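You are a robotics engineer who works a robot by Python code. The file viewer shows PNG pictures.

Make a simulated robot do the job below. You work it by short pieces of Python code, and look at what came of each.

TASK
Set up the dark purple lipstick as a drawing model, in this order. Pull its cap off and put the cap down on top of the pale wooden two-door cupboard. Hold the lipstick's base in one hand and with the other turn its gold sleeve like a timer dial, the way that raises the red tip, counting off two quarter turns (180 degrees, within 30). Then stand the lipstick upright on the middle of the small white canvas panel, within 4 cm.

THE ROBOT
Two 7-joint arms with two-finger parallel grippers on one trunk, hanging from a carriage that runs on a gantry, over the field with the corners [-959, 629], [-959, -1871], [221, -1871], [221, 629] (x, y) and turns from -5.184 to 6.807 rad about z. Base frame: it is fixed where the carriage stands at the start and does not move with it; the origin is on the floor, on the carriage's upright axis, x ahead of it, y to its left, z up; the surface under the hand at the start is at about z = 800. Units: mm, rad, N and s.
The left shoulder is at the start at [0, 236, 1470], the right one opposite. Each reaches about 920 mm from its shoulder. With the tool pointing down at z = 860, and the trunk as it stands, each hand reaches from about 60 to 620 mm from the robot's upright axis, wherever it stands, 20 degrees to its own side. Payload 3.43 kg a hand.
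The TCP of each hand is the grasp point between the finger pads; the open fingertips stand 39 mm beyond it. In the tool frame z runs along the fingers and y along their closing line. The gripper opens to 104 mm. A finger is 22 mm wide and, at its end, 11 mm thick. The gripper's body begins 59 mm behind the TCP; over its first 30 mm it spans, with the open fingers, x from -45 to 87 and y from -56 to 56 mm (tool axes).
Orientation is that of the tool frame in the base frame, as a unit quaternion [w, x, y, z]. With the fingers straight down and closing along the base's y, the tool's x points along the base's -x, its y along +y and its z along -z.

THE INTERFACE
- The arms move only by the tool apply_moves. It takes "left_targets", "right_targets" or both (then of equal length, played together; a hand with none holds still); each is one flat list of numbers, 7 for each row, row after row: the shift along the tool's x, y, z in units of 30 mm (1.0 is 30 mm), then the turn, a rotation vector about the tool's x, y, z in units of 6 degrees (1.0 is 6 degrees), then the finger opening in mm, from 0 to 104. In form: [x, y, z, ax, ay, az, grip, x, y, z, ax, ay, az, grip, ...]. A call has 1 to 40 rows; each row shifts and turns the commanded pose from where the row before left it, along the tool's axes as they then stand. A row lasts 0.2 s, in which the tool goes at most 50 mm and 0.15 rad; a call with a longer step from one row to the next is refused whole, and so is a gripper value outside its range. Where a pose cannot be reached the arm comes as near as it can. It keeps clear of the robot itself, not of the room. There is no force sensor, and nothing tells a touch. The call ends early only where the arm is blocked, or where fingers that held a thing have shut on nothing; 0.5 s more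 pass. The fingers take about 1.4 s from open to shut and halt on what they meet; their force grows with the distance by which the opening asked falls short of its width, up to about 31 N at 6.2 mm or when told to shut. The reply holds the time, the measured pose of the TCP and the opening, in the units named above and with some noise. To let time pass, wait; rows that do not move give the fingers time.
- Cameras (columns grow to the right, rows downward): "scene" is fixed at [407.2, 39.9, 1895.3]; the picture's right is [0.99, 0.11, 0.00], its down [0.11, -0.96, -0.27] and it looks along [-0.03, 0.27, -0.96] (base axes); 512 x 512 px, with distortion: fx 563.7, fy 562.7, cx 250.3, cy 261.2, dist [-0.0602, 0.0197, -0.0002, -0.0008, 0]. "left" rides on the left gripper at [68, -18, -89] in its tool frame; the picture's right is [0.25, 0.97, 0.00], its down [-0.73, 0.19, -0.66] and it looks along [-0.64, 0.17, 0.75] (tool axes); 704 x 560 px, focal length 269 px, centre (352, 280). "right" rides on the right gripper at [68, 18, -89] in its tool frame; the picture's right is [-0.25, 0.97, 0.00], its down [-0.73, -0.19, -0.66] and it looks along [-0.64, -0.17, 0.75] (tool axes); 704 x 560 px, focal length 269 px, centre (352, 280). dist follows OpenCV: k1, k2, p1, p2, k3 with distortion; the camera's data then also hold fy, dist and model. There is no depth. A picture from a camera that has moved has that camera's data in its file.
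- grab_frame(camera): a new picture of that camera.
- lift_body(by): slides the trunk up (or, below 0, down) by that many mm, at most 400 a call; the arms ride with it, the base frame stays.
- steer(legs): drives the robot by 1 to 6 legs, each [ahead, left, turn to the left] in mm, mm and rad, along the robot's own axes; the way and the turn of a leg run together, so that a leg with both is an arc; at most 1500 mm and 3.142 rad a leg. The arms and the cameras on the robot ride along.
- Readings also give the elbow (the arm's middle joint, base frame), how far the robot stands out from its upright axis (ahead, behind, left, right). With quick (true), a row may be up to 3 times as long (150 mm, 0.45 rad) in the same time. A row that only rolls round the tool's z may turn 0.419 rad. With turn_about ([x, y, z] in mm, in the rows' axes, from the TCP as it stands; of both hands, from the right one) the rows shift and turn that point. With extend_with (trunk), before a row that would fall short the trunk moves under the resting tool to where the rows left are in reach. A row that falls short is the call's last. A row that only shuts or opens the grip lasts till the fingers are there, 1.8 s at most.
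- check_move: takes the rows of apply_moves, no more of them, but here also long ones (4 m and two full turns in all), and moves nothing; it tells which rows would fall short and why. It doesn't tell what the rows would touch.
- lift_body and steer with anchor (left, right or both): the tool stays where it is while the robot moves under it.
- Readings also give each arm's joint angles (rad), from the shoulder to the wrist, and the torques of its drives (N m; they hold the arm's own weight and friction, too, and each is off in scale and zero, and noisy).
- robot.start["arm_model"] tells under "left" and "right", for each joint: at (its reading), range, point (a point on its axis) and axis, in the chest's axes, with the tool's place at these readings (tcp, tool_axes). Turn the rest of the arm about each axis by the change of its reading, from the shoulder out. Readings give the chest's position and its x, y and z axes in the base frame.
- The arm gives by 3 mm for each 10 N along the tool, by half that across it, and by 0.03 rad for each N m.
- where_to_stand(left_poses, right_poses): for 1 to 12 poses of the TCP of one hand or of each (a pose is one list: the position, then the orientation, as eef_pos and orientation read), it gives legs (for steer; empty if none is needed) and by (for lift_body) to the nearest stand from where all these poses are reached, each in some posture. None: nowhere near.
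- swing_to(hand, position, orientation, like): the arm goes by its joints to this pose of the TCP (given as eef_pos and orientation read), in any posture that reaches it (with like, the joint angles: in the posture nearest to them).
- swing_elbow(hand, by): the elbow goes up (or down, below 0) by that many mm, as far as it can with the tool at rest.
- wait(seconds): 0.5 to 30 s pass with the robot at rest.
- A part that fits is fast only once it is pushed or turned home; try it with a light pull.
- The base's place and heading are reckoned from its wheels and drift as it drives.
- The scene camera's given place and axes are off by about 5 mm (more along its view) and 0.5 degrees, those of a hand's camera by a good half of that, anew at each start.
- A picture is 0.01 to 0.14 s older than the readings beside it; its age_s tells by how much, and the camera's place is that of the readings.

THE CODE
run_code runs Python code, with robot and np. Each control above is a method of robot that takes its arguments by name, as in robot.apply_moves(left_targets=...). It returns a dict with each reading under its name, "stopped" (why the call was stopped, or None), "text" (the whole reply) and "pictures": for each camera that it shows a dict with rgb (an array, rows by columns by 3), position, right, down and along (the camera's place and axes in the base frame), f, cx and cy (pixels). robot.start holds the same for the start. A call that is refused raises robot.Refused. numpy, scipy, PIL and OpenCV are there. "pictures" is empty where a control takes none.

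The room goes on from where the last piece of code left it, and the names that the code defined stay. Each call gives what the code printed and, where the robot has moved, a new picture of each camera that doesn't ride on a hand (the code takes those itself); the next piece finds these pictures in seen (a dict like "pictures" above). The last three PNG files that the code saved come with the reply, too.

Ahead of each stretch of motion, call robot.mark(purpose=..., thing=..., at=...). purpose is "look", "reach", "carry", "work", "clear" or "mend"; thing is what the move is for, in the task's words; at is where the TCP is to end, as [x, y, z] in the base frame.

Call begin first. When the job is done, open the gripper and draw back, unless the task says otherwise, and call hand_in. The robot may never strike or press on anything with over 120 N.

Request:
begin()

```text
The code runs in /workdir/runs/start0.
t: 0.0
left_eef_pos: [391.8, 384.9, 1077.2]
left_orientation: [0.0, -0.001, 1.0, 0.0]
left_grip_width: 104.2
left_joint angles: [0.365, -0.311, 0.766, 1.494, 2.122, 2.545, 1.758]
left_joint torques: [1.41, 7.75, 16.17, 12.67, -0.31, -0.15, 0.14]
left_elbow: [51.8, 255.9, 1186.5]
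right_eef_pos: [475.9, 1.6, 1120.3]
right_orientation: [0.0, 0.0, 1.0, 0.0]
right_grip_width: 104.0
right_joint angles: [-0.463, 0.611, -0.284, 1.721, 1.894, 2.81, 2.358]
right_joint torques: [1.88, 16.69, 13.2, 6.17, -0.37, 0.02, 0.03]
right_elbow: [165.3, -157.4, 1195.5]
trunk travel left (down, up): [-483.0, 157.0]
robot x, y, heading: [1.0, -1.0, 0.001]
stands out: [539.0, 130.0, 451.0, 331.0]
chest position: [0.3, 1.3, 1470.1]
chest axes: [[1.0, 0.0, 0.0], [0.0, 1.0, 0.0], [0.0, 0.0, 1.0]]
at 0 s; pictures: scene
```

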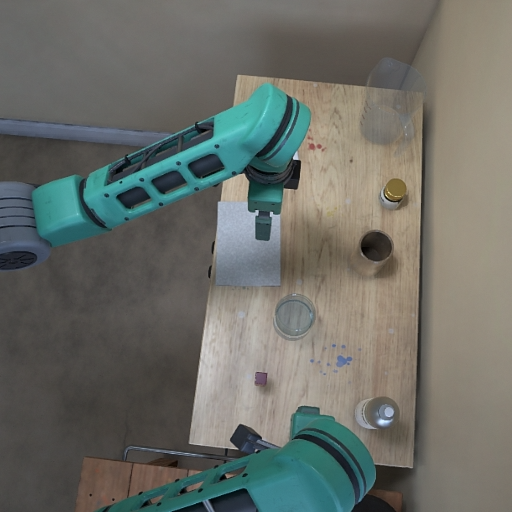

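```python
from PIL import Image
import json
print(robot.start.keys())
print(robot.start['arm_model'])
P={}
for c in ['scene','left','right']:
    r=robot.grab_frame(camera=c)
    p=r['pictures'][c]; P[c]=p
    print(c,{k:v for k,v in p.items() if k!='rgb'})
    im=Image.fromarray(p['rgb'])
    if c=='scene': im=im.resize((1280,1280),Image.LANCZOS)
    im.save(c+'.png')
```

```text
dict_keys(['stopped', 'text', 't', 'left_eef_pos', 'left_orientation', 'left_grip_width', 'left_joint angles', 'left_joint torques', 'left_elbow', 'right_eef_pos', 'right_orientation', 'right_grip_width', 'right_joint angles', 'right_joint torques', 'right_elbow', 'trunk travel left (down, up)', 'robot x, y, heading', 'stands out', 'chest position', 'chest axes', 'pictures', 'arm_model'])
{'left': {'at': [0.36495, -0.31102, 0.76655, 1.49383, 2.12284, 2.54382, 1.7579], 'range': [[-1.8675, 1.8675], [-1.15192, 2.16421], [-0.45379, 1.65806], [0.03491, 2.56563], [-2.86234, 2.86234], [-2.86234, 2.86234], [-3.00197, 3.00197]], 'point': [[0.0, 235.9, 102.8], [0.0, 235.9, 0.0], [-46.2, 218.3, -153.9], [51.7, 255.7, -282.6], [169.3, 300.6, -272.9], [391.6, 385.5, -178.2], [391.6, 385.5, -248.2]], 'axis': [[0.0, 0.0, 1.0], [0.3569, -0.9342, 0.0], [0.3569, -0.9342, 0.0], [0.3569, -0.9342, 0.0], [-0.868, -0.3316, -0.3697], [-0.8508, 0.1612, 0.5001], [-0.0001, 0.0, 1.0]], 'slides': [False, False, False, False, False, False, False], 'tcp': [391.6, 385.5, -392.7], 'tool_axes': [[-1.0, 0.0001, -0.0001], [0.0001, 1.0, 0.0], [0.0001, 0.0, -1.0]]}, 'right': {'at': [-0.46304, 0.61139, -0.28484, 1.72072, 1.89403, 2.80946, 2.35707], 'range': [[-1.8675, 1.8675], [-1.15192, 2.16421], [-0.45379, 1.65806], [0.03491, 2.56563], [-2.86234, 2.86234], [-2.86234, 2.86234], [-3.00197, 3.00197]], 'point': [[0.0, -235.9, 102.8],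 [0.0, -235.9, 0.0], [83.0, -194.5, -132.4], [161.3, -155.4, -273.5], [272.5, -99.9, -251.6], [476.1, 1.7, -134.1], [476.1, 1.7, -204.1]], 'axis': [[0.0, 0.0, -1.0], [0.4466, -0.8947, 0.0], [0.4466, -0.8947, 0.0], [0.4466, -0.8947, 0.0], [0.795, 0.3969, 0.4587], [0.6118, 0.6128, -0.5002], [0.0001, -0.0001, -1.0]], 'slides': [False, False, False, False, False, False, False], 'tcp': [476.1, 1.7, -348.6], 'tool_axes': [[-1.0, 0.0001, -0.0001], [0.0002, 1.0, -0.0001], [0.0001, -0.0001, -1.0]]}}
scene {'position': array([ 407.2,   39.9, 1895.3]), 'right': array([0.9937, 0.1119, 0.    ]), 'down': array([ 0.1077, -0.9562, -0.272 ]), 'along': array([-0.0304,  0.2703, -0.9623]), 'f': 563.7, 'cx': 250.3, 'cy': 261.2, 'fy': 562.7, 'dist': array([-0.0602,  0.0197, -0.0002, -0.0008,  0.    ]), 'model': 'radial', 'age_s': 0.099}
left {'position': array([ 323.4,  367.3, 1166.6]), 'right': array([-2.530e-01,  9.675e-01, -7.000e-04]), 'down': array([0.729 , 0.1911, 0.6572]), 'along': array([ 0.6359,  0.1657, -0.7537]), 'f': 268.7, 'cx': 352.0, 'cy': 280.0, 'age_s': 0.025}
right {'position': array([ 408.5,   19.8, 1210.7]), 'right': array([2.530e-01, 9.675e-01, 2.000e-04]), 'down': array([ 0.7298, -0.191 ,  0.6565]), 'along': array([ 0.6351, -0.166 , -0.7544]), 'f': 268.7, 'cx': 352.0, 'cy': 280.0, 'age_s': 0.031}
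at 0 s; pictures: scene.png, left.png, right.png
```

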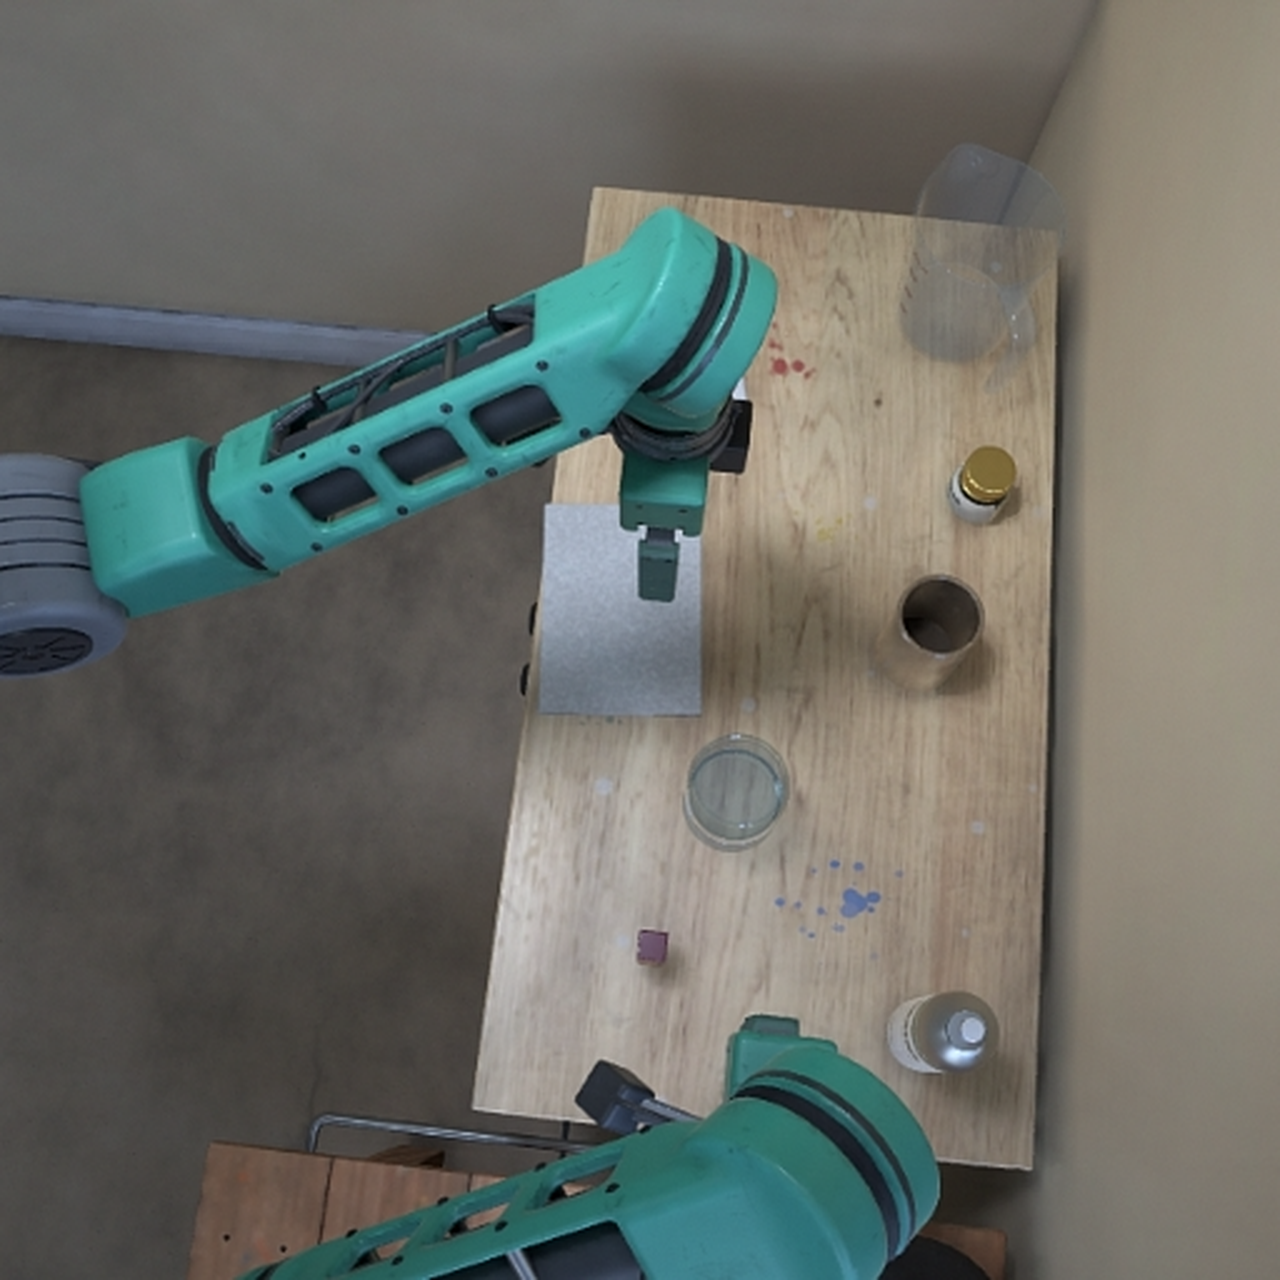

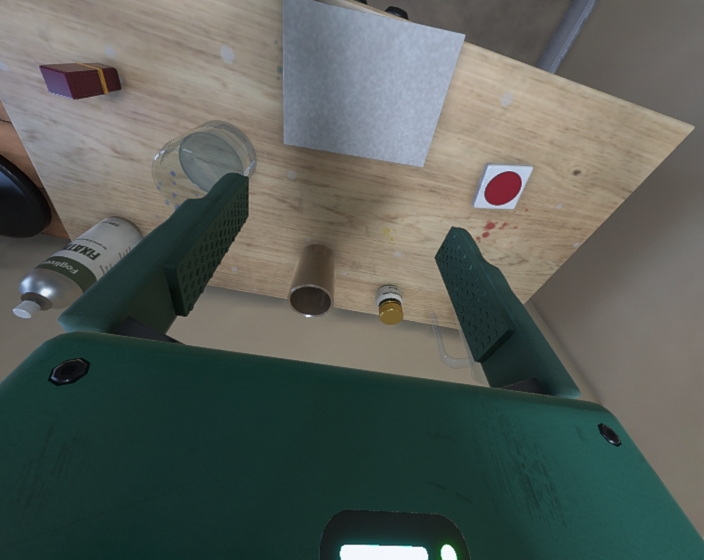

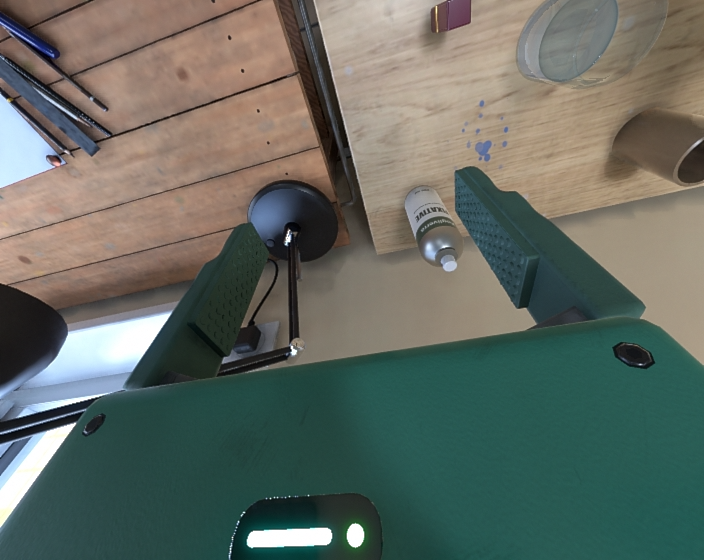

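```python
import cv2
from scipy.spatial.transform import Rotation as R
def crop(p,box,s,name):
    im=Image.fromarray(p['rgb']).crop(box)
    im=im.resize((im.width*s,im.height*s),Image.BICUBIC); im.save(name)
def ray(p,u,v):
    if 'dist' in p:
        K=np.array([[p['f'],0,p['cx']],[0,p['fy'],p['cy']],[0,0,1]])
        x,y=cv2.undistortPoints(np.array([[[u,v]]],float),K,np.array(p['dist']))[0,0]
    else:
        x=(u-p['cx'])/p['f'];y=(v-p['cy'])/p['f']
    d=p['right']*x+p['down']*y+p['along']
    return np.array(p['position']),d/np.linalg.norm(d)
def onz(p,u,v,z):
    o,d=ray(p,u,v); return o+d*(z-o[2])/d[2]
def proj(p,X):
    X=np.atleast_2d(np.array(X,float))-p['position']
    c=np.stack([X@p['right'],X@p['down'],X@p['along']],1)
    if 'dist' in p:
        K=np.array([[p['f'],0,p['cx']],[0,p['fy'],p['cy']],[0,0,1]])
        return cv2.projectPoints(c,np.zeros(3),np.zeros(3),K,np.array(p['dist']))[0][:,0]
    return np.stack([p['cx']+p['f']*c[:,0]/c[:,2],p['cy']+p['f']*c[:,1]/c[:,2]],1)
def tri(*obs):
    A=np.zeros((3,3));b=np.zeros(3);L=[]
    for p,u,v in obs:
        o,d=ray(p,u,v);M=np.eye(3)-np.outer(d,d);A+=M;b+=M@o;L.append((o,M))
    X=np.linalg.solve(A,b)
    return X.round(1),[round(float(np.linalg.norm(M@(X-o))),1) for o,M in L]
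crop(P['left'],(20,40,140,120),10,'a.png')
crop(P['right'],(410,0,490,60),12,'b.png')
crop(P['scene'],(240,355,280,400),20,'c.png')
```

```text
at 0 s; pictures: a.png, b.png, c.png
```

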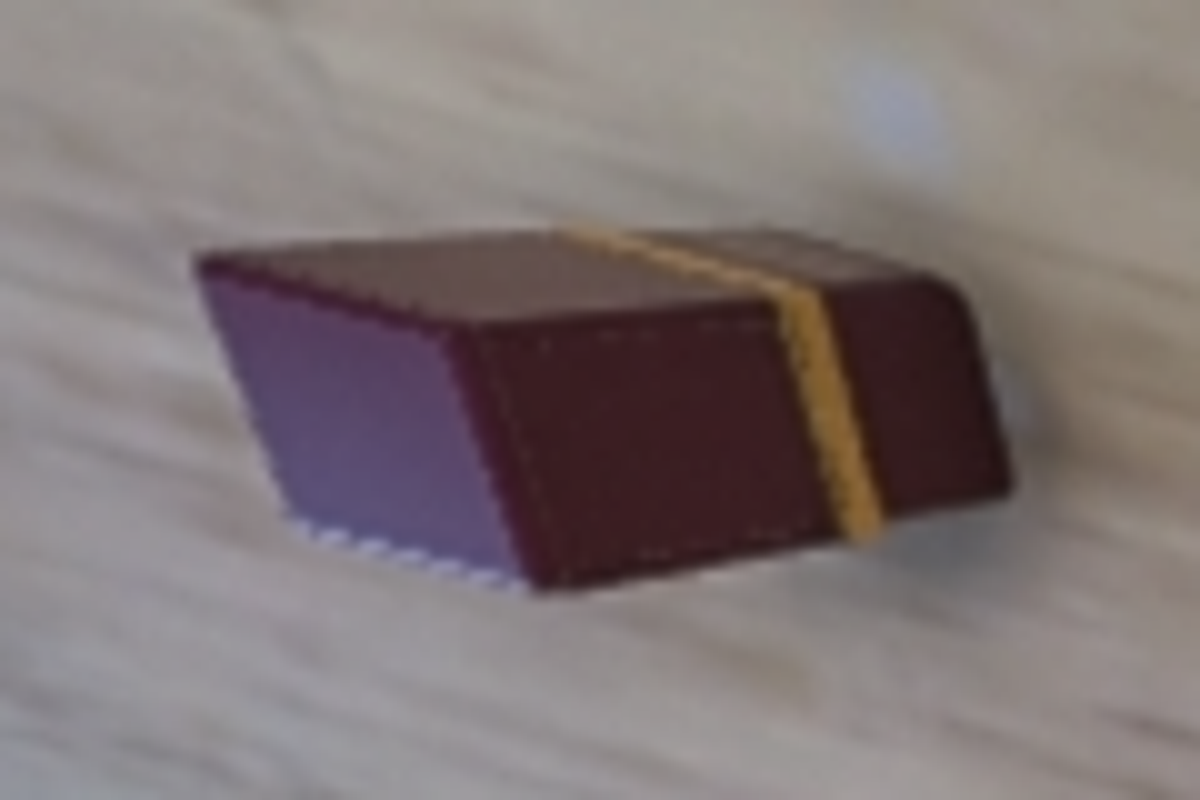

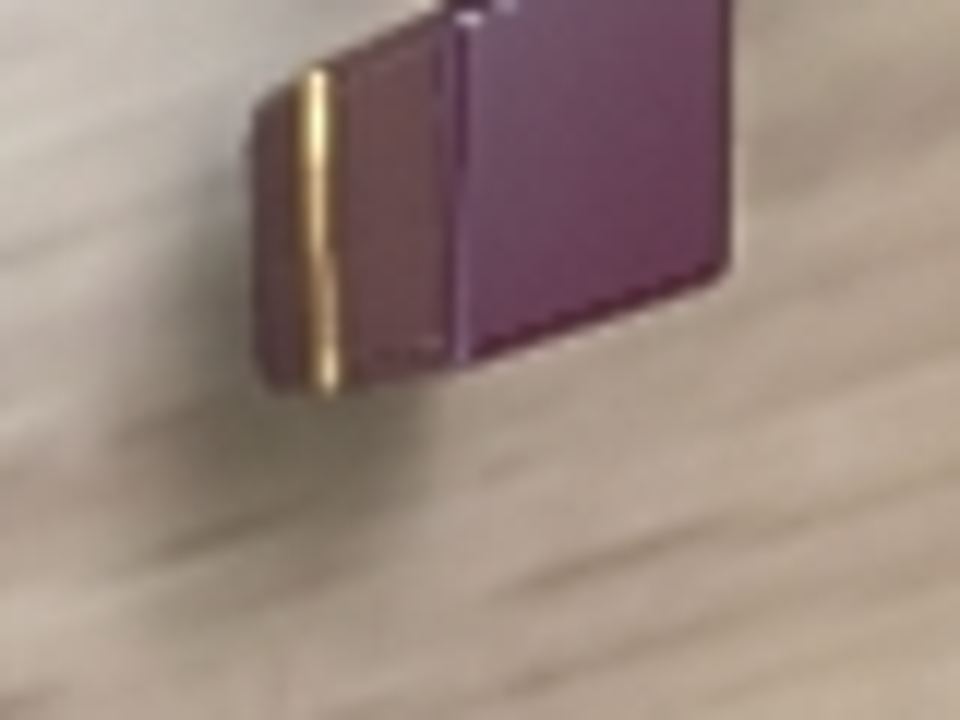

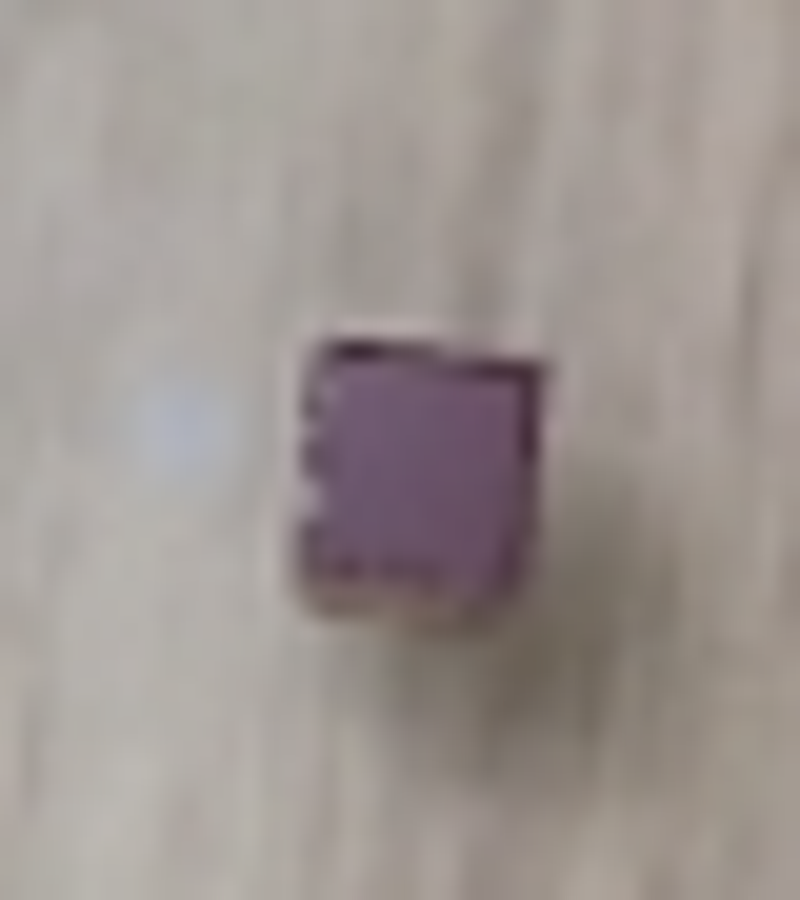

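```python
L,Rr,S=P['left'],P['right'],P['scene']
la=lambda x,y:(L,20+x/10-.5,40+y/10-.5)
rb=lambda x,y:(Rr,410+x/12-.5,y/12-.5)
sc=lambda x,y:(S,240+x/20-.5,355+y/20-.5)
s2=lambda x,y:(S,x/2.5-.5,y/2.5-.5)
print('top +x+y',tri(la(530,597),rb(735,275),sc(548,362)),tri(la(530,597),rb(735,275)))
print('top +x-y',tri(la(290,530),rb(460,370),sc(530,595)),tri(la(290,530),rb(460,370)))
print('top -x-y',tri(la(192,255),rb(455,5),sc(295,572)),tri(la(192,255),rb(455,5)))
print('top -x+y',tri(la(460,325),sc(315,338)))
print('blue',tri((Rr,483,149),s2(853,903)))
print('spot',tri((L,227,54),s2(603,787)))
print('canvas',tri((L,284,144),s2(701,715)),tri((L,423,166),s2(701,506)),tri((L,465,35),s2(545,504)))
print('corner',tri((L,694,127),s2(594,187)), tri((Rr,377,254),s2(1033,1168)))
print('red',tri((L,490,226),s2(780,367)))
for z in (800,805):
  print(z,'bottom',onz(*la(1015,495),z),onz(*la(955,280),z),onz(*rb(255,390),z),onz(*rb(250,115),z))
  for n,(u,v) in dict(c1=(545,504),c2=(701,506),c3=(701,715),c4=(540,712),t1=(594,187),t2=(1058,232),t3=(1033,1168),t4=(474,1108),glass=(733,800),cup=(920,660),can=(925,1035)).items():
    print(n,onz(*s2(u,v),z).round())
  print('small',[onz(L,u,v,z).round() for u,v in [(488,165),(533,166),(514,209),(474,207)]])
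crop(L,(260,0,560,240),4,'a.png')
crop(S,(190,120,330,350),5,'b.png')
```

```text
top +x+y (array([424.1, 126.9, 871.2]), [0.8, 4.5, 4.4]) (array([421.9, 128.9, 873. ]), [1.9, 1.9])
top +x-y (array([424.4, 106.6, 869.7]), [0.7, 4.7, 4.7]) (array([422. , 108.9, 871.8]), [1.9, 1.9])
top -x-y (array([403.9, 106.7, 869.2]), [1.1, 4.6, 4.6]) (array([401.9, 109.2, 871.1]), [1.9, 1.9])
top -x+y (array([406. , 124.5, 864.2]), [0.8, 0.8])
blue (array([566.2, 171.1, 796.9]), [3.5, 3.5])
spot (array([364.8, 239. , 789.5]), [0.9, 0.9])
canvas (array([437.5, 306.3, 791.2]), [0.4, 0.4]) (array([420.3, 493.2, 778.3]), [2.1, 2.1]) (array([282.2, 493. , 739.8]), [1.5, 1.5])
corner (array([293.9, 768.1, 815.1]), [2.0, 2.0]) (array([724. , -12.5, 771.8]), [1.4, 1.4])
red (array([473.2, 621.9, 799.5]), [3.7, 3.7])
800 bottom [424.10608783 126.38780343 800.        ] [404.77339793 125.71146086 800.        ] [419.26992199 108.51756272 800.        ] [400.68066228 109.29896147 800.        ]
c1 [290. 469. 800.]
c2 [419. 482. 800.]
c3 [437. 304. 800.]
c4 [309. 292. 800.]
t1 [294. 778. 800.]
t2 [711. 781. 800.]
t3 [716. -13. 800.]
t4 [299. -15. 800.]
glass [469. 238. 800.]
cup [609. 369. 800.]
can [630.  75. 800.]
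small [array([393., 570., 800.]), array([379., 629., 800.]), array([438., 643., 800.]), array([450., 585., 800.])]
805 bottom [422.73257327 129.67356716 805.        ] [403.6635589  129.00644912 805.        ] [419.13880533 107.43748526 805.        ] [400.77585753 108.20937099 805.        ]
c1 [291. 467. 805.]
c2 [419. 480. 805.]
c3 [437. 303. 805.]
c4 [309. 291. 805.]
t1 [295. 775. 805.]
t2 [710. 777. 805.]
t3 [715. -12. 805.]
t4 [299. -15. 805.]
glass [468. 238. 805.]
cup [608. 368. 805.]
can [629.  75. 805.]
small [array([392., 568., 805.]), array([378., 625., 805.]), array([437., 640., 805.]), array([449., 582., 805.])]
at 0 s; pictures: a.png, b.png
```

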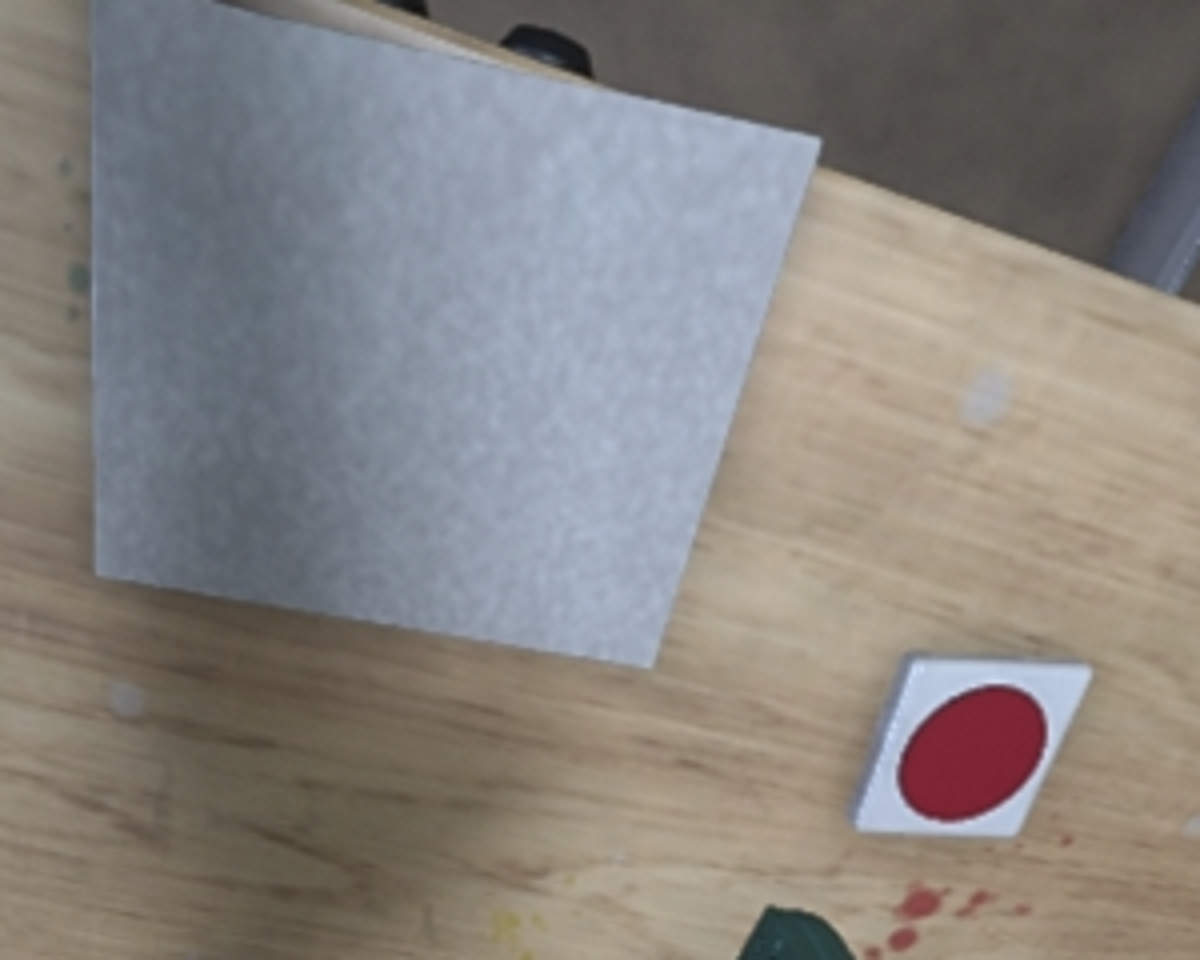

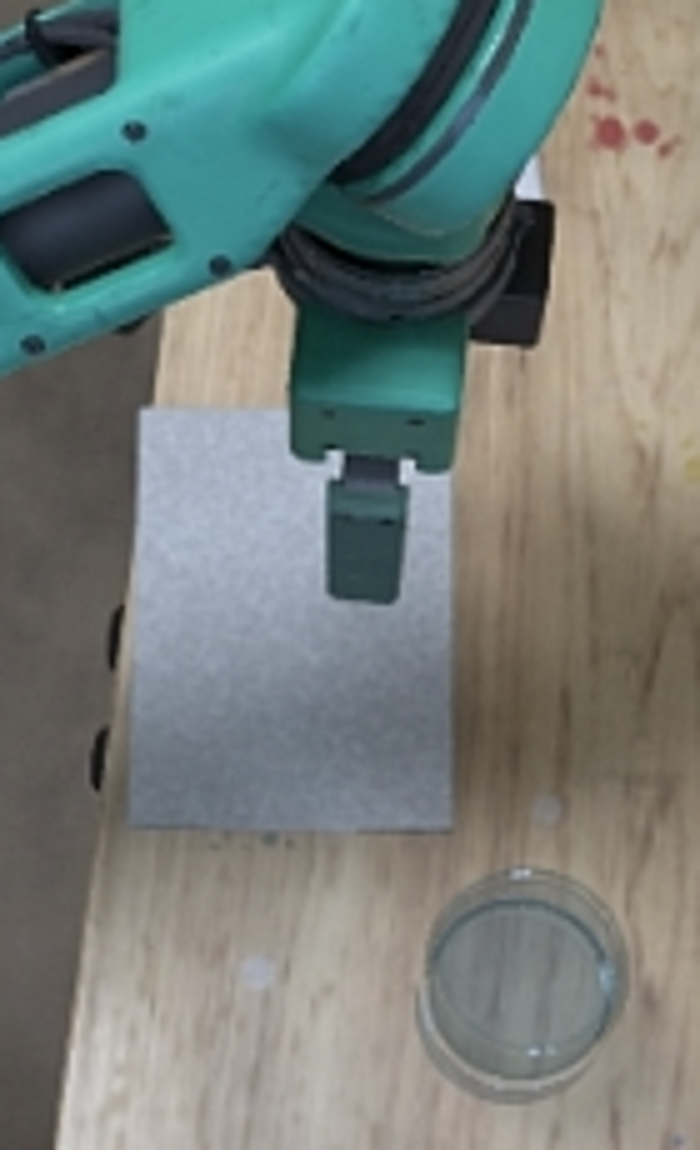

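```python
def onvert(p,u,v,xy):
    o,d=ray(p,u,v); t=((np.array(xy)-o[:2])@d[:2])/(d[:2]@d[:2]); return (o+t*d).round(1)
for n,(x,y) in dict(top=(530,597),bandtop=(845,542),bandbot=(888,528),bot=(1015,495)).items():
    print(n,onvert(*la(x,y),(423.5,127.5)))
print('glass rim', [onz(*s2(u,v),890).round() for u,v in [(688,785),(790,785),(738,733),(738,837)]],[onz(L,u,v,890).round() for u,v in [(152,172),(175,140)]])
AM=robot.start['arm_model']
def fk(h,q,chest=np.array([0,0,1470.])):
    m=AM[h];T=np.eye(4);pts=[]
    for i in range(7):
        a=np.array(m['axis'][i]);a/=np.linalg.norm(a);p=np.array(m['point'][i])
        pts.append(T[:3,:3]@p+T[:3,3]+chest)
        Rm=R.from_rotvec(a*(q[i]-m['at'][i])).as_matrix();Ti=np.eye(4);Ti[:3,:3]=Rm;Ti[:3,3]=p-Rm@p;T=T@Ti
    return T[:3,:3]@np.array(m['tcp'])+T[:3,3]+chest, R.from_matrix(T[:3,:3]@np.array(m['tool_axes']).T),np.array(pts)
from scipy.optimize import least_squares
def ik(h,pos,rot,q0,chest=np.array([0,0,1470.]),free=False):
    lo,hi=np.array(AM[h]['range']).T.copy()
    if free: lo[[4,6]]=-9;hi[[4,6]]=9
    def f(q):
        p,r,_=fk(h,q,chest);return np.r_[p-pos,300*(r*rot.inv()).as_rotvec(),2*(q-q0)]
    s=least_squares(f,np.clip(q0,lo+1e-4,hi-1e-4),bounds=(lo,hi));return s.x,np.linalg.norm(s.fun[:6])
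def Q(q): return R.from_quat([q[1],q[2],q[3],q[0]])
def toq(r): x,y,z,w=r.as_quat(); return [w,x,y,z]
def down(yaw): return R.from_euler('z',yaw,degrees=True)*Q([0,0,1,0])
def horiz(yaw,up=1,tilt=0):
    z=np.array([1,0,0.]);x=np.array([0,0,up*1.]);m=np.stack([x,np.cross(z,x),z],1)
    return R.from_euler('z',yaw,degrees=True)*R.from_euler('y',tilt,degrees=True)*R.from_matrix(m)
st=robot.start
def trace(h,p0,r0,p1,r1,q,n=12,show=False):
    rv=(r1*r0.inv()).as_rotvec();out=[]
    for s in np.linspace(0,1,n+1)[1:]:
        q,e=ik(h,np.array(p0)+(np.array(p1)-np.array(p0))*s,R.from_rotvec(rv*s)*r0,np.array(q),free=True);out.append(q)
        if show: print(q.round(2),round(e,1),fk(h,q)[2][[3,5]].round().tolist())
    return np.array(out),e,np.degrees(np.linalg.norm(rv))
for up in (1,-1):
  for yaw in (20,45,70,90,110):
    hd=horiz(yaw,up).apply([0,0,1])
    o,e,a=trace('right',st['right_eef_pos'],Q(st['right_orientation']),np.array([390,110,950])-hd*90,horiz(yaw,up),st['right_joint angles'])
    print(up,yaw,round(a),o[-1].round(2),round(e,1),np.abs(o).max(0)[4:].round(2),fk('right',o[-1])[2][[3,5]].round().tolist())
```

```text
top [424.3 127.8 871.3]
bandtop [424.7 128.  830.2]
bandbot [424.3 127.8 823.2]
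bot [423.6 127.6 801.8]
glass rim [array([430., 229., 890.]), array([504., 238., 890.]), array([463., 272., 890.]), array([470., 196., 890.])] [array([468., 196., 890.]), array([430., 223., 890.])]
1 20 166 [-1.17 -0.07 -0.45  1.63  7.17  1.06  1.88] 0.0 [7.17 2.6  4.28] [[-23.0, -290.0, 1150.0], [104.0, 6.0, 950.0]]
1 45 149 [-0.64 -0.19 -0.45  1.73  5.83  0.59  3.26] 0.1 [5.83 2.68 4.03] [[-78.0, -294.0, 1159.0], [175.0, -105.0, 950.0]]
1 70 132 [-0.21  0.02 -0.45  1.56  4.62  1.27  3.85] 0.0 [4.62 2.75 3.87] [[-31.0, -242.0, 1146.0], [286.0, -176.0, 950.0]]
1 90 120 [-0.11  0.34 -0.45  1.22  4.21  1.78  3.69] 0.0 [4.21 2.8  3.69] [[72.0, -228.0, 1153.0], [390.0, -195.0, 950.0]]
1 110 109 [-0.12  0.76 -0.23  0.33  3.82  2.14  3.25] 11.2 [3.82 2.84 3.27] [[225.0, -209.0, 1233.0], [485.0, -178.0, 960.0]]
-1 20 92 [-1.17 -0.07 -0.44  1.63  0.89  1.06  5.02] 0.0 [2.4  2.5  5.02] [[-23.0, -290.0, 1149.0], [104.0, 6.0, 950.0]]
-1 45 98 [-0.64 -0.27 -0.3   1.66  5.83  0.58  0.12] 0.0 [5.83 2.49 3.16] [[-79.0, -295.0, 1158.0], [175.0, -105.0, 950.0]]
-1 70 109 [-0.21  0.01 -0.43  1.56  4.62  1.26  0.71] 0.0 [4.62 2.48 2.75] [[-31.0, -242.0, 1146.0], [286.0, -176.0, 950.0]]
-1 90 120 [-0.11  0.34 -0.45  1.22  4.21  1.78  0.55] 0.0 [4.21 2.48 2.63] [[72.0, -228.0, 1152.0], [390.0, -194.0, 950.0]]
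-1 110 132 [-0.12  0.76 -0.23  0.33  3.82  2.14  0.11] 11.2 [3.93 2.49 2.56] [[225.0, -209.0, 1233.0], [485.0, -178.0, 960.0]]
at 0 s; pictures: none, as the robot has not moved
```

```python
rng=np.random.default_rng(0)
def sols(h,pos,rot,q0,n=14):
    out=[]
    for k in range(n):
        q=np.array(q0,float);q[4:]=rng.uniform(-2.8,2.8,3)
        q,e=ik(h,pos,rot,q);q,e=ik(h,pos,rot,q)
        if e<2 and not any(np.abs(q-o)[4:].max()<.5 for o in out): out.append(q)
    return out
for yaw in (0,20,45,60,75,90):
    rot=horiz(yaw,1);hd=rot.apply([0,0,1])
    for back in (100,25):
        for q in sols('right',np.array([400,115,930])-hd*back,rot,st['right_joint angles']):
            print(yaw,back,q.round(2),fk('right',q)[2][[3,5]].round().tolist())
print('left')
for yaw in (0,-45,-90,45):
    for pos in ([412,118,875],[400,115,990],[364,387,875],[520,110,875],[350,230,875]):
        o,e,a=trace('left',st['left_eef_pos'],Q(st['left_orientation']),pos,down(yaw),st['left_joint angles'],n=5)
        print(yaw,pos,o[-1].round(2),round(e,1),fk('left',o[-1])[2][[3,5]].round().tolist())
```

```text
0 100 [-1.33  0.28 -0.45  1.23 -1.2  -1.63 -0.55] [[12.0, -185.0, 1149.0], [86.0, 115.0, 930.0]]
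0 100 [-1.33  0.28 -0.45  1.23  0.96  1.63  1.61] [[12.0, -185.0, 1149.0], [86.0, 115.0, 930.0]]
0 25 [-1.14  0.37 -0.45  1.12 -1.39 -1.43 -0.58] [[34.0, -162.0, 1155.0], [160.0, 115.0, 930.0]]
0 25 [-1.14  0.37 -0.45  1.12  0.93  1.43  1.74] [[34.0, -162.0, 1155.0], [160.0, 115.0, 930.0]]
20 100 [-1.17 -0.02 -0.45  1.54  0.84  1.09  1.93] [[-18.0, -277.0, 1147.0], [104.0, 7.0, 930.0]]
20 100 [-1.17 -0.02 -0.45  1.54 -1.71 -1.09 -0.62] [[-18.0, -277.0, 1147.0], [104.0, 7.0, 930.0]]
20 25 [-0.99  0.14 -0.45  1.38 -1.9  -0.93 -0.58] [[5.0, -228.0, 1145.0], [175.0, 33.0, 930.0]]
20 25 [-0.99  0.13 -0.43  1.37  0.76  0.93  2.07] [[5.0, -228.0, 1144.0], [175.0, 33.0, 930.0]]
60 100 [-0.31 -0.05 -0.45  1.56  2.34 -1.02  1.14] [[-51.0, -252.0, 1149.0], [243.0, -157.0, 930.0]]
60 100 [-0.31 -0.05 -0.45  1.56 -1.34  1.02 -2.55] [[-51.0, -252.0, 1149.0], [243.0, -157.0, 930.0]]
60 25 [-0.47  0.12 -0.45  1.4  -1.16  0.87 -2.59] [[3.0, -235.0, 1144.0], [280.0, -92.0, 930.0]]
60 25 [-0.47  0.12 -0.45  1.4   2.44 -0.87  1.01] [[3.0, -235.0, 1144.0], [280.0, -92.0, 930.0]]
75 100 [-0.15  0.15 -0.45  1.38  2.19 -1.44  1.44] [[10.0, -234.0, 1145.0], [319.0, -189.0, 930.0]]
75 100 [-0.15  0.14 -0.44  1.37 -1.78  1.44 -2.52] [[10.0, -234.0, 1144.0], [319.0, -189.0, 930.0]]
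75 25 [-0.34  0.27 -0.45  1.24 -1.59  1.24 -2.52] [[46.0, -219.0, 1148.0], [338.0, -116.0, 930.0]]
75 25 [-0.34  0.27 -0.45  1.24  2.24 -1.24  1.31] [[46.0, -219.0, 1148.0], [338.0, -116.0, 930.0]]
90 100 [-0.09  0.43 -0.45  1.04  2.18 -1.8   1.58] [[101.0, -227.0, 1161.0], [400.0, -199.0, 930.0]]
90 100 [-0.09  0.41 -0.42  1.03 -2.09  1.8  -2.69] [[101.0, -227.0, 1160.0], [400.0, -199.0, 930.0]]
90 25 [-0.27  0.45 -0.37  0.93 -1.9   1.6  -2.64] [[115.0, -204.0, 1166.0], [400.0, -125.0, 930.0]]
90 25 [-0.27  0.49 -0.45  0.95  2.2  -1.6   1.45] [[116.0, -204.0, 1168.0], [400.0, -125.0, 930.0]]
left
0 [412, 118, 875] [-0.28 -0.09  0.31  1.27  2.58  1.79  2.86] 0.0 [[54.0, 220.0, 1159.0], [412.0, 118.0, 1090.0]]
0 [400, 115, 990] [-0.29 -0.22  0.48  1.52  2.35  2.22  2.65] 0.0 [[40.0, 224.0, 1165.0], [400.0, 115.0, 1205.0]]
0 [364, 387, 875] [ 0.39 -0.24  0.37  1.35  2.58  1.8   2.19] 0.0 [[20.0, 244.0, 1158.0], [364.0, 387.0, 1090.0]]
0 [520, 110, 875] [-0.24  0.37  0.16  0.85  2.65  1.65  2.88] 0.0 [[168.0, 195.0, 1199.0], [520.0, 110.0, 1090.0]]
0 [350, 230, 875] [-0.02 -0.37  0.36  1.5   2.58  1.8   2.6 ] 0.0 [[-22.0, 236.0, 1157.0], [350.0, 230.0, 1090.0]]
-45 [412, 118, 875] [-0.28 -0.11  0.36  1.23  2.59  1.78  2.08] 0.0 [[55.0, 220.0, 1162.0], [412.0, 118.0, 1090.0]]
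-45 [400, 115, 990] [-0.29 -0.27  0.56  1.46  2.37  2.2   1.88] 0.0 [[39.0, 224.0, 1170.0], [400.0, 115.0, 1205.0]]
-45 [364, 387, 875] [ 0.39 -0.26  0.43  1.31  2.59  1.79  1.41] 0.0 [[21.0, 245.0, 1161.0], [364.0, 387.0, 1090.0]]
-45 [520, 110, 875] [-0.24  0.35  0.2   0.82  2.65  1.64  2.1 ] 0.0 [[168.0, 195.0, 1201.0], [520.0, 110.0, 1090.0]]
-45 [350, 230, 875] [-0.02 -0.4   0.42  1.46  2.58  1.79  1.82] 0.0 [[-22.0, 236.0, 1160.0], [350.0, 230.0, 1090.0]]
-90 [412, 118, 875] [-0.28 -0.14  0.41  1.2   2.59  1.77  1.3 ] 0.0 [[55.0, 220.0, 1165.0], [412.0, 118.0, 1090.0]]
-90 [400, 115, 990] [-0.29 -0.31  0.66  1.4   2.38  2.17  1.11] 0.0 [[39.0, 224.0, 1177.0], [400.0, 115.0, 1205.0]]
-90 [364, 387, 875] [ 0.39 -0.29  0.49  1.27  2.59  1.77  0.63] 0.0 [[21.0, 245.0, 1164.0], [364.0, 387.0, 1090.0]]
-90 [520, 110, 875] [-0.24  0.34  0.24  0.78  2.65  1.63  1.32] 0.0 [[169.0, 195.0, 1203.0], [520.0, 110.0, 1090.0]]
-90 [350, 230, 875] [-0.02 -0.43  0.48  1.42  2.59  1.78  1.04] 0.0 [[-21.0, 236.0, 1163.0], [350.0, 230.0, 1090.0]]
45 [412, 118, 875] [-0.28 -0.07  0.26  1.3   2.58  1.8   3.64] 0.0 [[54.0, 221.0, 1157.0], [412.0, 118.0, 1090.0]]
45 [400, 115, 990] [-0.29 -0.18  0.39  1.57  2.34  2.24  3.42] 0.0 [[40.0, 224.0, 1161.0], [400.0, 115.0, 1205.0]]
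45 [364, 387, 875] [ 0.39 -0.21  0.32  1.39  2.58  1.81  2.97] 0.0 [[20.0, 244.0, 1155.0], [364.0, 387.0, 1090.0]]
45 [520, 110, 875] [-0.24  0.38  0.12  0.87  2.64  1.65  3.67] 0.0 [[167.0, 195.0, 1197.0], [520.0, 110.0, 1090.0]]
45 [350, 230, 875] [-0.02 -0.34  0.3   1.54  2.58  1.81  3.38] 0.0 [[-23.0, 236.0, 1155.0], [350.0, 230.0, 1090.0]]
at 0 s; pictures: none, as the robot has not moved
```

```python
def state(n=6):
    rs=[robot.grab_frame(camera='scene') for _ in range(n)]
    o={}
    for h in ('left','right'):
        o[h]=(np.mean([r[h+'_eef_pos'] for r in rs],0),R.concatenate([Q(r[h+'_orientation']) for r in rs]).mean())
        o[h+'_q']=np.mean([r[h+'_joint angles'] for r in rs],0);o[h+'_g']=np.mean([r[h+'_grip_width'] for r in rs])
        o[h+'_t']=np.mean([r[h+'_joint torques'] for r in rs],0)
    o['chest']=np.mean([r['chest position'] for r in rs],0)
    return o
def rows(start,poses,grips):
    p,r=start;out=[]
    if np.isscalar(grips): grips=[grips]*len(poses)
    for (p1,r1),g in zip(poses,grips):
        out+=list(r.inv().apply(np.array(p1)-p)/30)+list(np.degrees((r.inv()*r1).as_rotvec())/6)+[float(g)]
        p,r=np.array(p1),r1
    return [float(x) for x in out]
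def ease(n,k=0.25):
    t=np.linspace(0,1,400);v=np.clip(np.minimum(t,1-t)/k,0,1)+.15;s=np.r_[0,np.cumsum((v[1:]+v[:-1])/2)];s/=s[-1]
    return np.interp(np.linspace(0,1,n+1)[1:],t,s)
def bez(pts,s):
    pts=[np.array(p,float) for p in pts]
    while len(pts)>1: pts=[a+(b-a)*s for a,b in zip(pts,pts[1:])]
    return pts[0]
def curve(start,pts,r1,n):
    p0,r0=start;rv=(r1*r0.inv()).as_rotvec()
    return [(bez([p0]+list(pts),s),R.from_rotvec(rv*s)*r0) for s in ease(n)]
def show(r):
    print('stopped',r['stopped'],'t',r['t'])
    for h in ('left','right'): print(h,r[h+'_eef_pos'],r[h+'_orientation'],r[h+'_grip_width'],r[h+'_joint angles'])
s0=state();print(s0['left'][0],s0['right'][0],s0['chest'])
H=np.array([365.,85,925])   # middle of the base at the hand-over
RP=H-[75,0,0]
q1,e=ik('right',RP,horiz(0),np.array([-1.33,.28,-.4,1.23,.96,1.63,1.61]));print(q1,e)
N=28
qs=[s0['right_q']+(q1-s0['right_q'])*s for s in ease(N)]
rp=[]
for s,q in zip(ease(N),qs):
    p,r,pts=fk('right',q)
    p2=bez([s0['right'][0],[380,-90,1090],[270,-40,960],RP],s)
    rp.append((p2,r))
rp[-1]=(RP,horiz(0))
lp=curve(s0['left'],[[400,300,1070],[412,125,1040],[412,118,955]],down(-90),N)
q=s0['right_q'];ql=s0['left_q']
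for i in range(N):
    q,e=ik('right',*rp[i],q);ql,el=ik('left',*lp[i],ql)
    print(i,rp[i][0].round(),rp[i][1].apply([0,0,1]).round(2),q.round(2),round(e,1),fk('right',q)[2][5].round(),lp[i][0].round())
RT=rows(s0['right'],rp,np.linspace(104,50,N+1)[1:].round());LT=rows(s0['left'],lp,np.linspace(104,50,N+1)[1:].round())
a=np.array(RT).reshape(-1,7);print(np.linalg.norm(a[:,:3],axis=1).max()*30,np.radians(np.linalg.norm(a[:,3:6],axis=1).max()*6))
print(robot.check_move(left_targets=LT,right_targets=RT)['text'])
```

```text
Traceback (most recent call last):
  File "code6", line 31, in <module>
    s0=state();print(s0['left'][0],s0['right'][0],s0['chest'])
  File "code6", line 6, in state
    o[h]=(np.mean([r[h+'_eef_pos'] for r in rs],0),R.concatenate([Q(r[h+'_orientation']) for r in rs]).mean())
                   ~^^^^^^^^^^^^^^
KeyError: 'left_eef_pos'
at 0 s; pictures: none, as the robot has not moved
```

```python
r=robot.grab_frame(camera='left');print(r.keys(),r['text'])
def state(r):
    o={}
    for h in ('left','right'):
        o[h]=(np.array(r[h+'_eef_pos']),Q(r[h+'_orientation']));o[h+'_q']=np.array(r[h+'_joint angles'])
    return o
s0=state(st)
H=np.array([365.,85,925])   # middle of the base at the hand-over
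RP=H-[75,0,0]
q1,e=ik('right',RP,horiz(0),np.array([-1.33,.28,-.4,1.23,.96,1.63,1.61]));print(q1,e)
N=28
qs=[s0['right_q']+(q1-s0['right_q'])*s for s in ease(N)]
rp=[]
for s,q in zip(ease(N),qs):
    p,r,pts=fk('right',q)
    p2=bez([s0['right'][0],[380,-90,1090],[270,-40,960],RP],s)
    rp.append((p2,r))
rp[-1]=(RP,horiz(0))
lp=curve(s0['left'],[[400,300,1070],[412,125,1040],[412,118,955]],down(-90),N)
q=s0['right_q'];ql=s0['left_q']
for i in range(N):
    q,e=ik('right',*rp[i],q);ql,el=ik('left',*lp[i],ql)
    print(i,fk('right',qs[i])[0].round(),rp[i][0].round(),rp[i][1].apply([0,0,1]).round(2),q.round(2),round(e,1),fk('right',q)[2][5].round(),lp[i][0].round())
RT=rows(s0['right'],rp,np.linspace(104,50,N+1)[1:].round());LT=rows(s0['left'],lp,np.linspace(104,50,N+1)[1:].round())
a=np.array(RT).reshape(-1,7);print(np.linalg.norm(a[:,:3],axis=1).max()*30,np.radians(np.linalg.norm(a[:,3:6],axis=1).max()*6))
print(robot.check_move(left_targets=LT,right_targets=RT)['text'])
```

```text
dict_keys(['stopped', 'text', 'taken', 'pictures']) taken
[-1.33980989  0.16777571 -0.42896379  1.31183598  0.96254737  1.63954242
  1.61052184] 0.004655854093347724
0 [ 475.    2. 1118.] [ 4.730e+02 -1.000e+00  1.119e+03] [ 0.   -0.02 -1.  ] [-0.47  0.6  -0.29  1.73  1.86  2.83  2.32] 0.0 [ 473.    3. 1334.] [ 392.  383. 1077.]
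1 [ 472.    2. 1112.] [ 469.   -5. 1118.] [ 0.01 -0.04 -1.  ] [-0.48  0.62 -0.35  1.77  1.8   2.86  2.26] 0.0 [ 468.    5. 1332.] [ 392.  379. 1077.]
2 [ 469.    2. 1103.] [ 463.  -10. 1116.] [ 0.01 -0.08 -1.  ] [-0.49  0.66 -0.45  1.84  1.76  2.86  2.21] 2.5 [ 461.    8. 1328.] [ 393.  373. 1076.]
3 [ 464.    2. 1093.] [ 456.  -15. 1113.] [ 0.02 -0.13 -0.99] [-0.5   0.63 -0.45  1.86  1.7   2.86  2.15] 6.0 [ 451.   12. 1321.] [ 394.  366. 1075.]
4 [4.590e+02 1.000e+00 1.081e+03] [ 447.  -22. 1108.] [ 0.04 -0.19 -0.98] [-0.52  0.6  -0.45  1.88  1.63  2.86  2.08] 8.9 [ 438.   18. 1313.] [ 394.  357. 1074.]
5 [ 452.    0. 1068.] [ 436.  -28. 1103.] [ 0.06 -0.26 -0.97] [-0.55  0.56 -0.45  1.91  1.56  2.86  2.  ] 10.2 [ 423.   25. 1303.] [ 395.  345. 1073.]
6 [ 4.450e+02 -1.000e+00  1.054e+03] [ 423.  -35. 1095.] [ 0.09 -0.33 -0.94] [-0.59  0.52 -0.45  1.93  1.47  2.86  1.91] 9.2 [ 404.   34. 1291.] [ 397.  332. 1071.]
7 [ 438.   -2. 1040.] [ 410.  -40. 1087.] [ 0.12 -0.4  -0.91] [-0.63  0.47 -0.45  1.96  1.37  2.86  1.81] 5.5 [ 383.   46. 1278.] [ 398.  316. 1068.]
8 [ 431.   -3. 1029.] [ 397.  -43. 1077.] [ 0.17 -0.47 -0.87] [-0.68  0.43 -0.45  1.97  1.28  2.86  1.73] 0.0 [ 361.   58. 1263.] [ 399.  301. 1066.]
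9 [ 424.   -4. 1018.] [ 385.  -45. 1068.] [ 0.22 -0.53 -0.82] [-0.73  0.38 -0.45  1.98  1.29  2.76  1.74] 0.0 [ 337.   68. 1243.] [ 400.  285. 1062.]
10 [ 418.   -4. 1009.] [ 373.  -45. 1057.] [ 0.28 -0.58 -0.77] [-0.79  0.34 -0.45  1.97  1.29  2.67  1.75] 0.0 [ 313.   78. 1222.] [ 401.  269. 1059.]
11 [ 412.   -4. 1001.] [ 361.  -44. 1046.] [ 0.34 -0.61 -0.71] [-0.84  0.29 -0.45  1.96  1.28  2.59  1.75] 0.0 [ 288.   88. 1199.] [ 403.  253. 1055.]
12 [406.  -2. 994.] [ 350.  -42. 1036.] [ 0.41 -0.64 -0.65] [-0.9   0.25 -0.45  1.94  1.27  2.52  1.76] 0.0 [ 263.   96. 1175.] [ 404.  238. 1050.]
13 [400.  -0. 988.] [ 339.  -38. 1024.] [ 0.48 -0.65 -0.59] [-0.96  0.22 -0.45  1.91  1.25  2.45  1.76] 0.0 [ 238.  103. 1150.] [ 405.  222. 1045.]
14 [394.   3. 983.] [ 330.  -33. 1013.] [ 0.55 -0.66 -0.52] [-1.02  0.2  -0.45  1.87  1.23  2.38  1.75] 0.0 [ 213.  108. 1125.] [ 406.  207. 1040.]
15 [387.   8. 978.] [ 321.  -26. 1002.] [ 0.62 -0.64 -0.46] [-1.07  0.18 -0.45  1.83  1.21  2.32  1.75] 0.0 [ 189.  112. 1100.] [ 407.  193. 1034.]
16 [381.  14. 974.] [313. -18. 991.] [ 0.68 -0.62 -0.39] [-1.13  0.16 -0.45  1.78  1.19  2.26  1.74] 0.0 [ 166.  114. 1075.] [ 408.  180. 1027.]
17 [373.  21. 969.] [306.  -9. 981.] [ 0.75 -0.58 -0.33] [-1.18  0.15 -0.45  1.72  1.17  2.21  1.73] 0.0 [ 145.  114. 1051.] [ 409.  167. 1020.]
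18 [365.  29. 965.] [300.   1. 971.] [ 0.81 -0.52 -0.26] [-1.22  0.15 -0.45  1.66  1.14  2.14  1.71] 0.0 [ 126.  113. 1027.] [ 410.  156. 1013.]
19 [356.  37. 960.] [295.  12. 961.] [ 0.86 -0.46 -0.21] [-1.27  0.15 -0.45  1.6   1.12  2.08  1.7 ] 0.0 [ 109.  111. 1005.] [ 410.  146. 1005.]
20 [345.  47. 954.] [291.  25. 952.] [ 0.91 -0.38 -0.15] [-1.3   0.15 -0.45  1.53  1.09  2.01  1.68] 0.0 [ 96. 107. 985.] [411. 137. 996.]
21 [334.  56. 949.] [289.  38. 944.] [ 0.95 -0.3  -0.11] [-1.32  0.16 -0.45  1.47  1.07  1.93  1.67] 0.0 [ 86. 103. 967.] [411. 130. 987.]
22 [324.  64. 943.] [288.  50. 938.] [ 0.97 -0.23 -0.07] [-1.34  0.17 -0.45  1.43  1.04  1.86  1.65] 0.0 [ 79.  98. 953.] [412. 125. 979.]
23 [314.  71. 938.] [288.  60. 934.] [ 0.99 -0.16 -0.04] [-1.34  0.17 -0.45  1.39  1.02  1.8   1.64] 0.0 [ 76.  94. 943.] [412. 122. 972.]
24 [305.  76. 933.] [288.  69. 930.] [ 0.99 -0.1  -0.03] [-1.35  0.18 -0.45  1.36  1.    1.74  1.63] 0.0 [ 75.  91. 936.] [412. 120. 966.]
25 [298.  80. 930.] [289.  76. 928.] [ 1.   -0.05 -0.01] [-1.34  0.18 -0.45  1.34  0.98  1.7   1.62] 0.0 [ 75.  88. 930.] [412. 119. 961.]
26 [293.  83. 927.] [290.  82. 926.] [ 1.   -0.02 -0.  ] [-1.34  0.18 -0.45  1.33  0.97  1.66  1.62] 0.0 [ 75.  86. 927.] [412. 118. 957.]
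27 [290.  85. 925.] [290.  85. 925.] [1. 0. 0.] [-1.34  0.18 -0.45  1.32  0.96  1.64  1.61] 0.0 [ 75.  85. 925.] [412. 118. 955.]
16.45085364265272 0.15442420390273046
every row is in reach
at 0 s; pictures: scene
```

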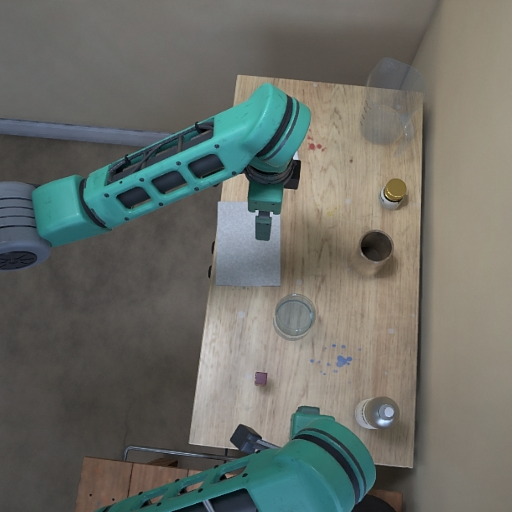

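```python
RP=np.array([282.,75,925])
q1,e=ik('right',RP,horiz(0),np.array([-1.33,.2,-.4,1.3,.96,1.63,1.61]))
NR,N=31,35
rp=[]
p_start=fk('right',s0['right_q'])
for s in ease(NR):
    p,r,_=fk('right',s0['right_q']+(q1-s0['right_q'])*s)
    rp.append((p+(1-s)*(s0['right'][0]-p_start[0]),r))
rp[-1]=(RP,horiz(0)); rp+= [rp[-1]]*(N-NR)
lp=[s0['left']]*11+curve(s0['left'],[[400,300,1070],[412,125,1040],[412,118,955]],down(-90),N-11)
RT=rows(s0['right'],rp,[104]*10+[50]*(N-10));LT=rows(s0['left'],lp,[104]*14+[50]*(N-14))
print(robot.check_move(left_targets=LT,right_targets=RT)['text'])
robot.mark(purpose='reach',thing="lipstick's cap",at=[412,118,882])
r=robot.apply_moves(left_targets=LT,right_targets=RT);show(r);print(r['text'])
cmd={'left':lp[-1],'right':rp[-1]}
def snap(*cs):
    o=[]
    for c in cs:
        p=robot.grab_frame(camera=c)['pictures'][c];Image.fromarray(p['rgb']).resize((p['rgb'].shape[1]*2,p['rgb'].shape[0]*2),Image.BICUBIC).save(c+'.png');o.append(p)
    return o
L1,R1=snap('left','right')
```

```text
every row is in reach
stopped None t 7.5
left [410.8, 118.6, 953.6] [-0.001, 0.707, 0.707, -0.001] 49.9 [-0.278, -0.232, 0.552, 1.344, 2.454, 2.047, 1.161]
right [282.1, 74.1, 925.2] [0.0, 0.708, 0.0, 0.706] 49.9 [-1.356, 0.155, -0.48, 1.379, 0.967, 1.658, 1.597]
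t: 7.5
left_eef_pos: [410.8, 118.6, 953.6]
left_orientation: [-0.001, 0.707, 0.707, -0.001]
left_grip_width: 49.9
left_joint angles: [-0.278, -0.232, 0.552, 1.344, 2.454, 2.047, 1.161]
left_joint torques: [1.63, 8.56, 15.83, 12.99, -0.17, -0.18, 0.22]
left_elbow: [47.6, 222.3, 1167.4]
right_eef_pos: [282.1, 74.1, 925.2]
right_orientation: [0.0, 0.708, 0.0, 0.706]
right_grip_width: 49.9
right_joint angles: [-1.356, 0.155, -0.48, 1.379, 0.967, 1.658, 1.597]
right_joint torques: [1.91, 6.73, 7.22, 5.5, -1.18, 0.05, 0.02]
right_elbow: [0.3, -228.5, 1145.9]
left joints allow a turn about the tool's z of: [4.189, -1.745]
right joints allow a turn about the tool's z of: [1.396, -4.538]
trunk travel left (down, up): [-483.0, 157.0]
robot x, y, heading: [1.0, -1.0, 0.001]
stands out: [469.0, 113.0, 323.0, 320.0]
chest position: [0.3, 1.3, 1470.0]
chest axes: [[1.0, 0.0, 0.0], [0.0, 1.0, 0.0], [0.0, 0.0, 1.0]]
at 8 s; pictures: scene, left.png, right.png
```

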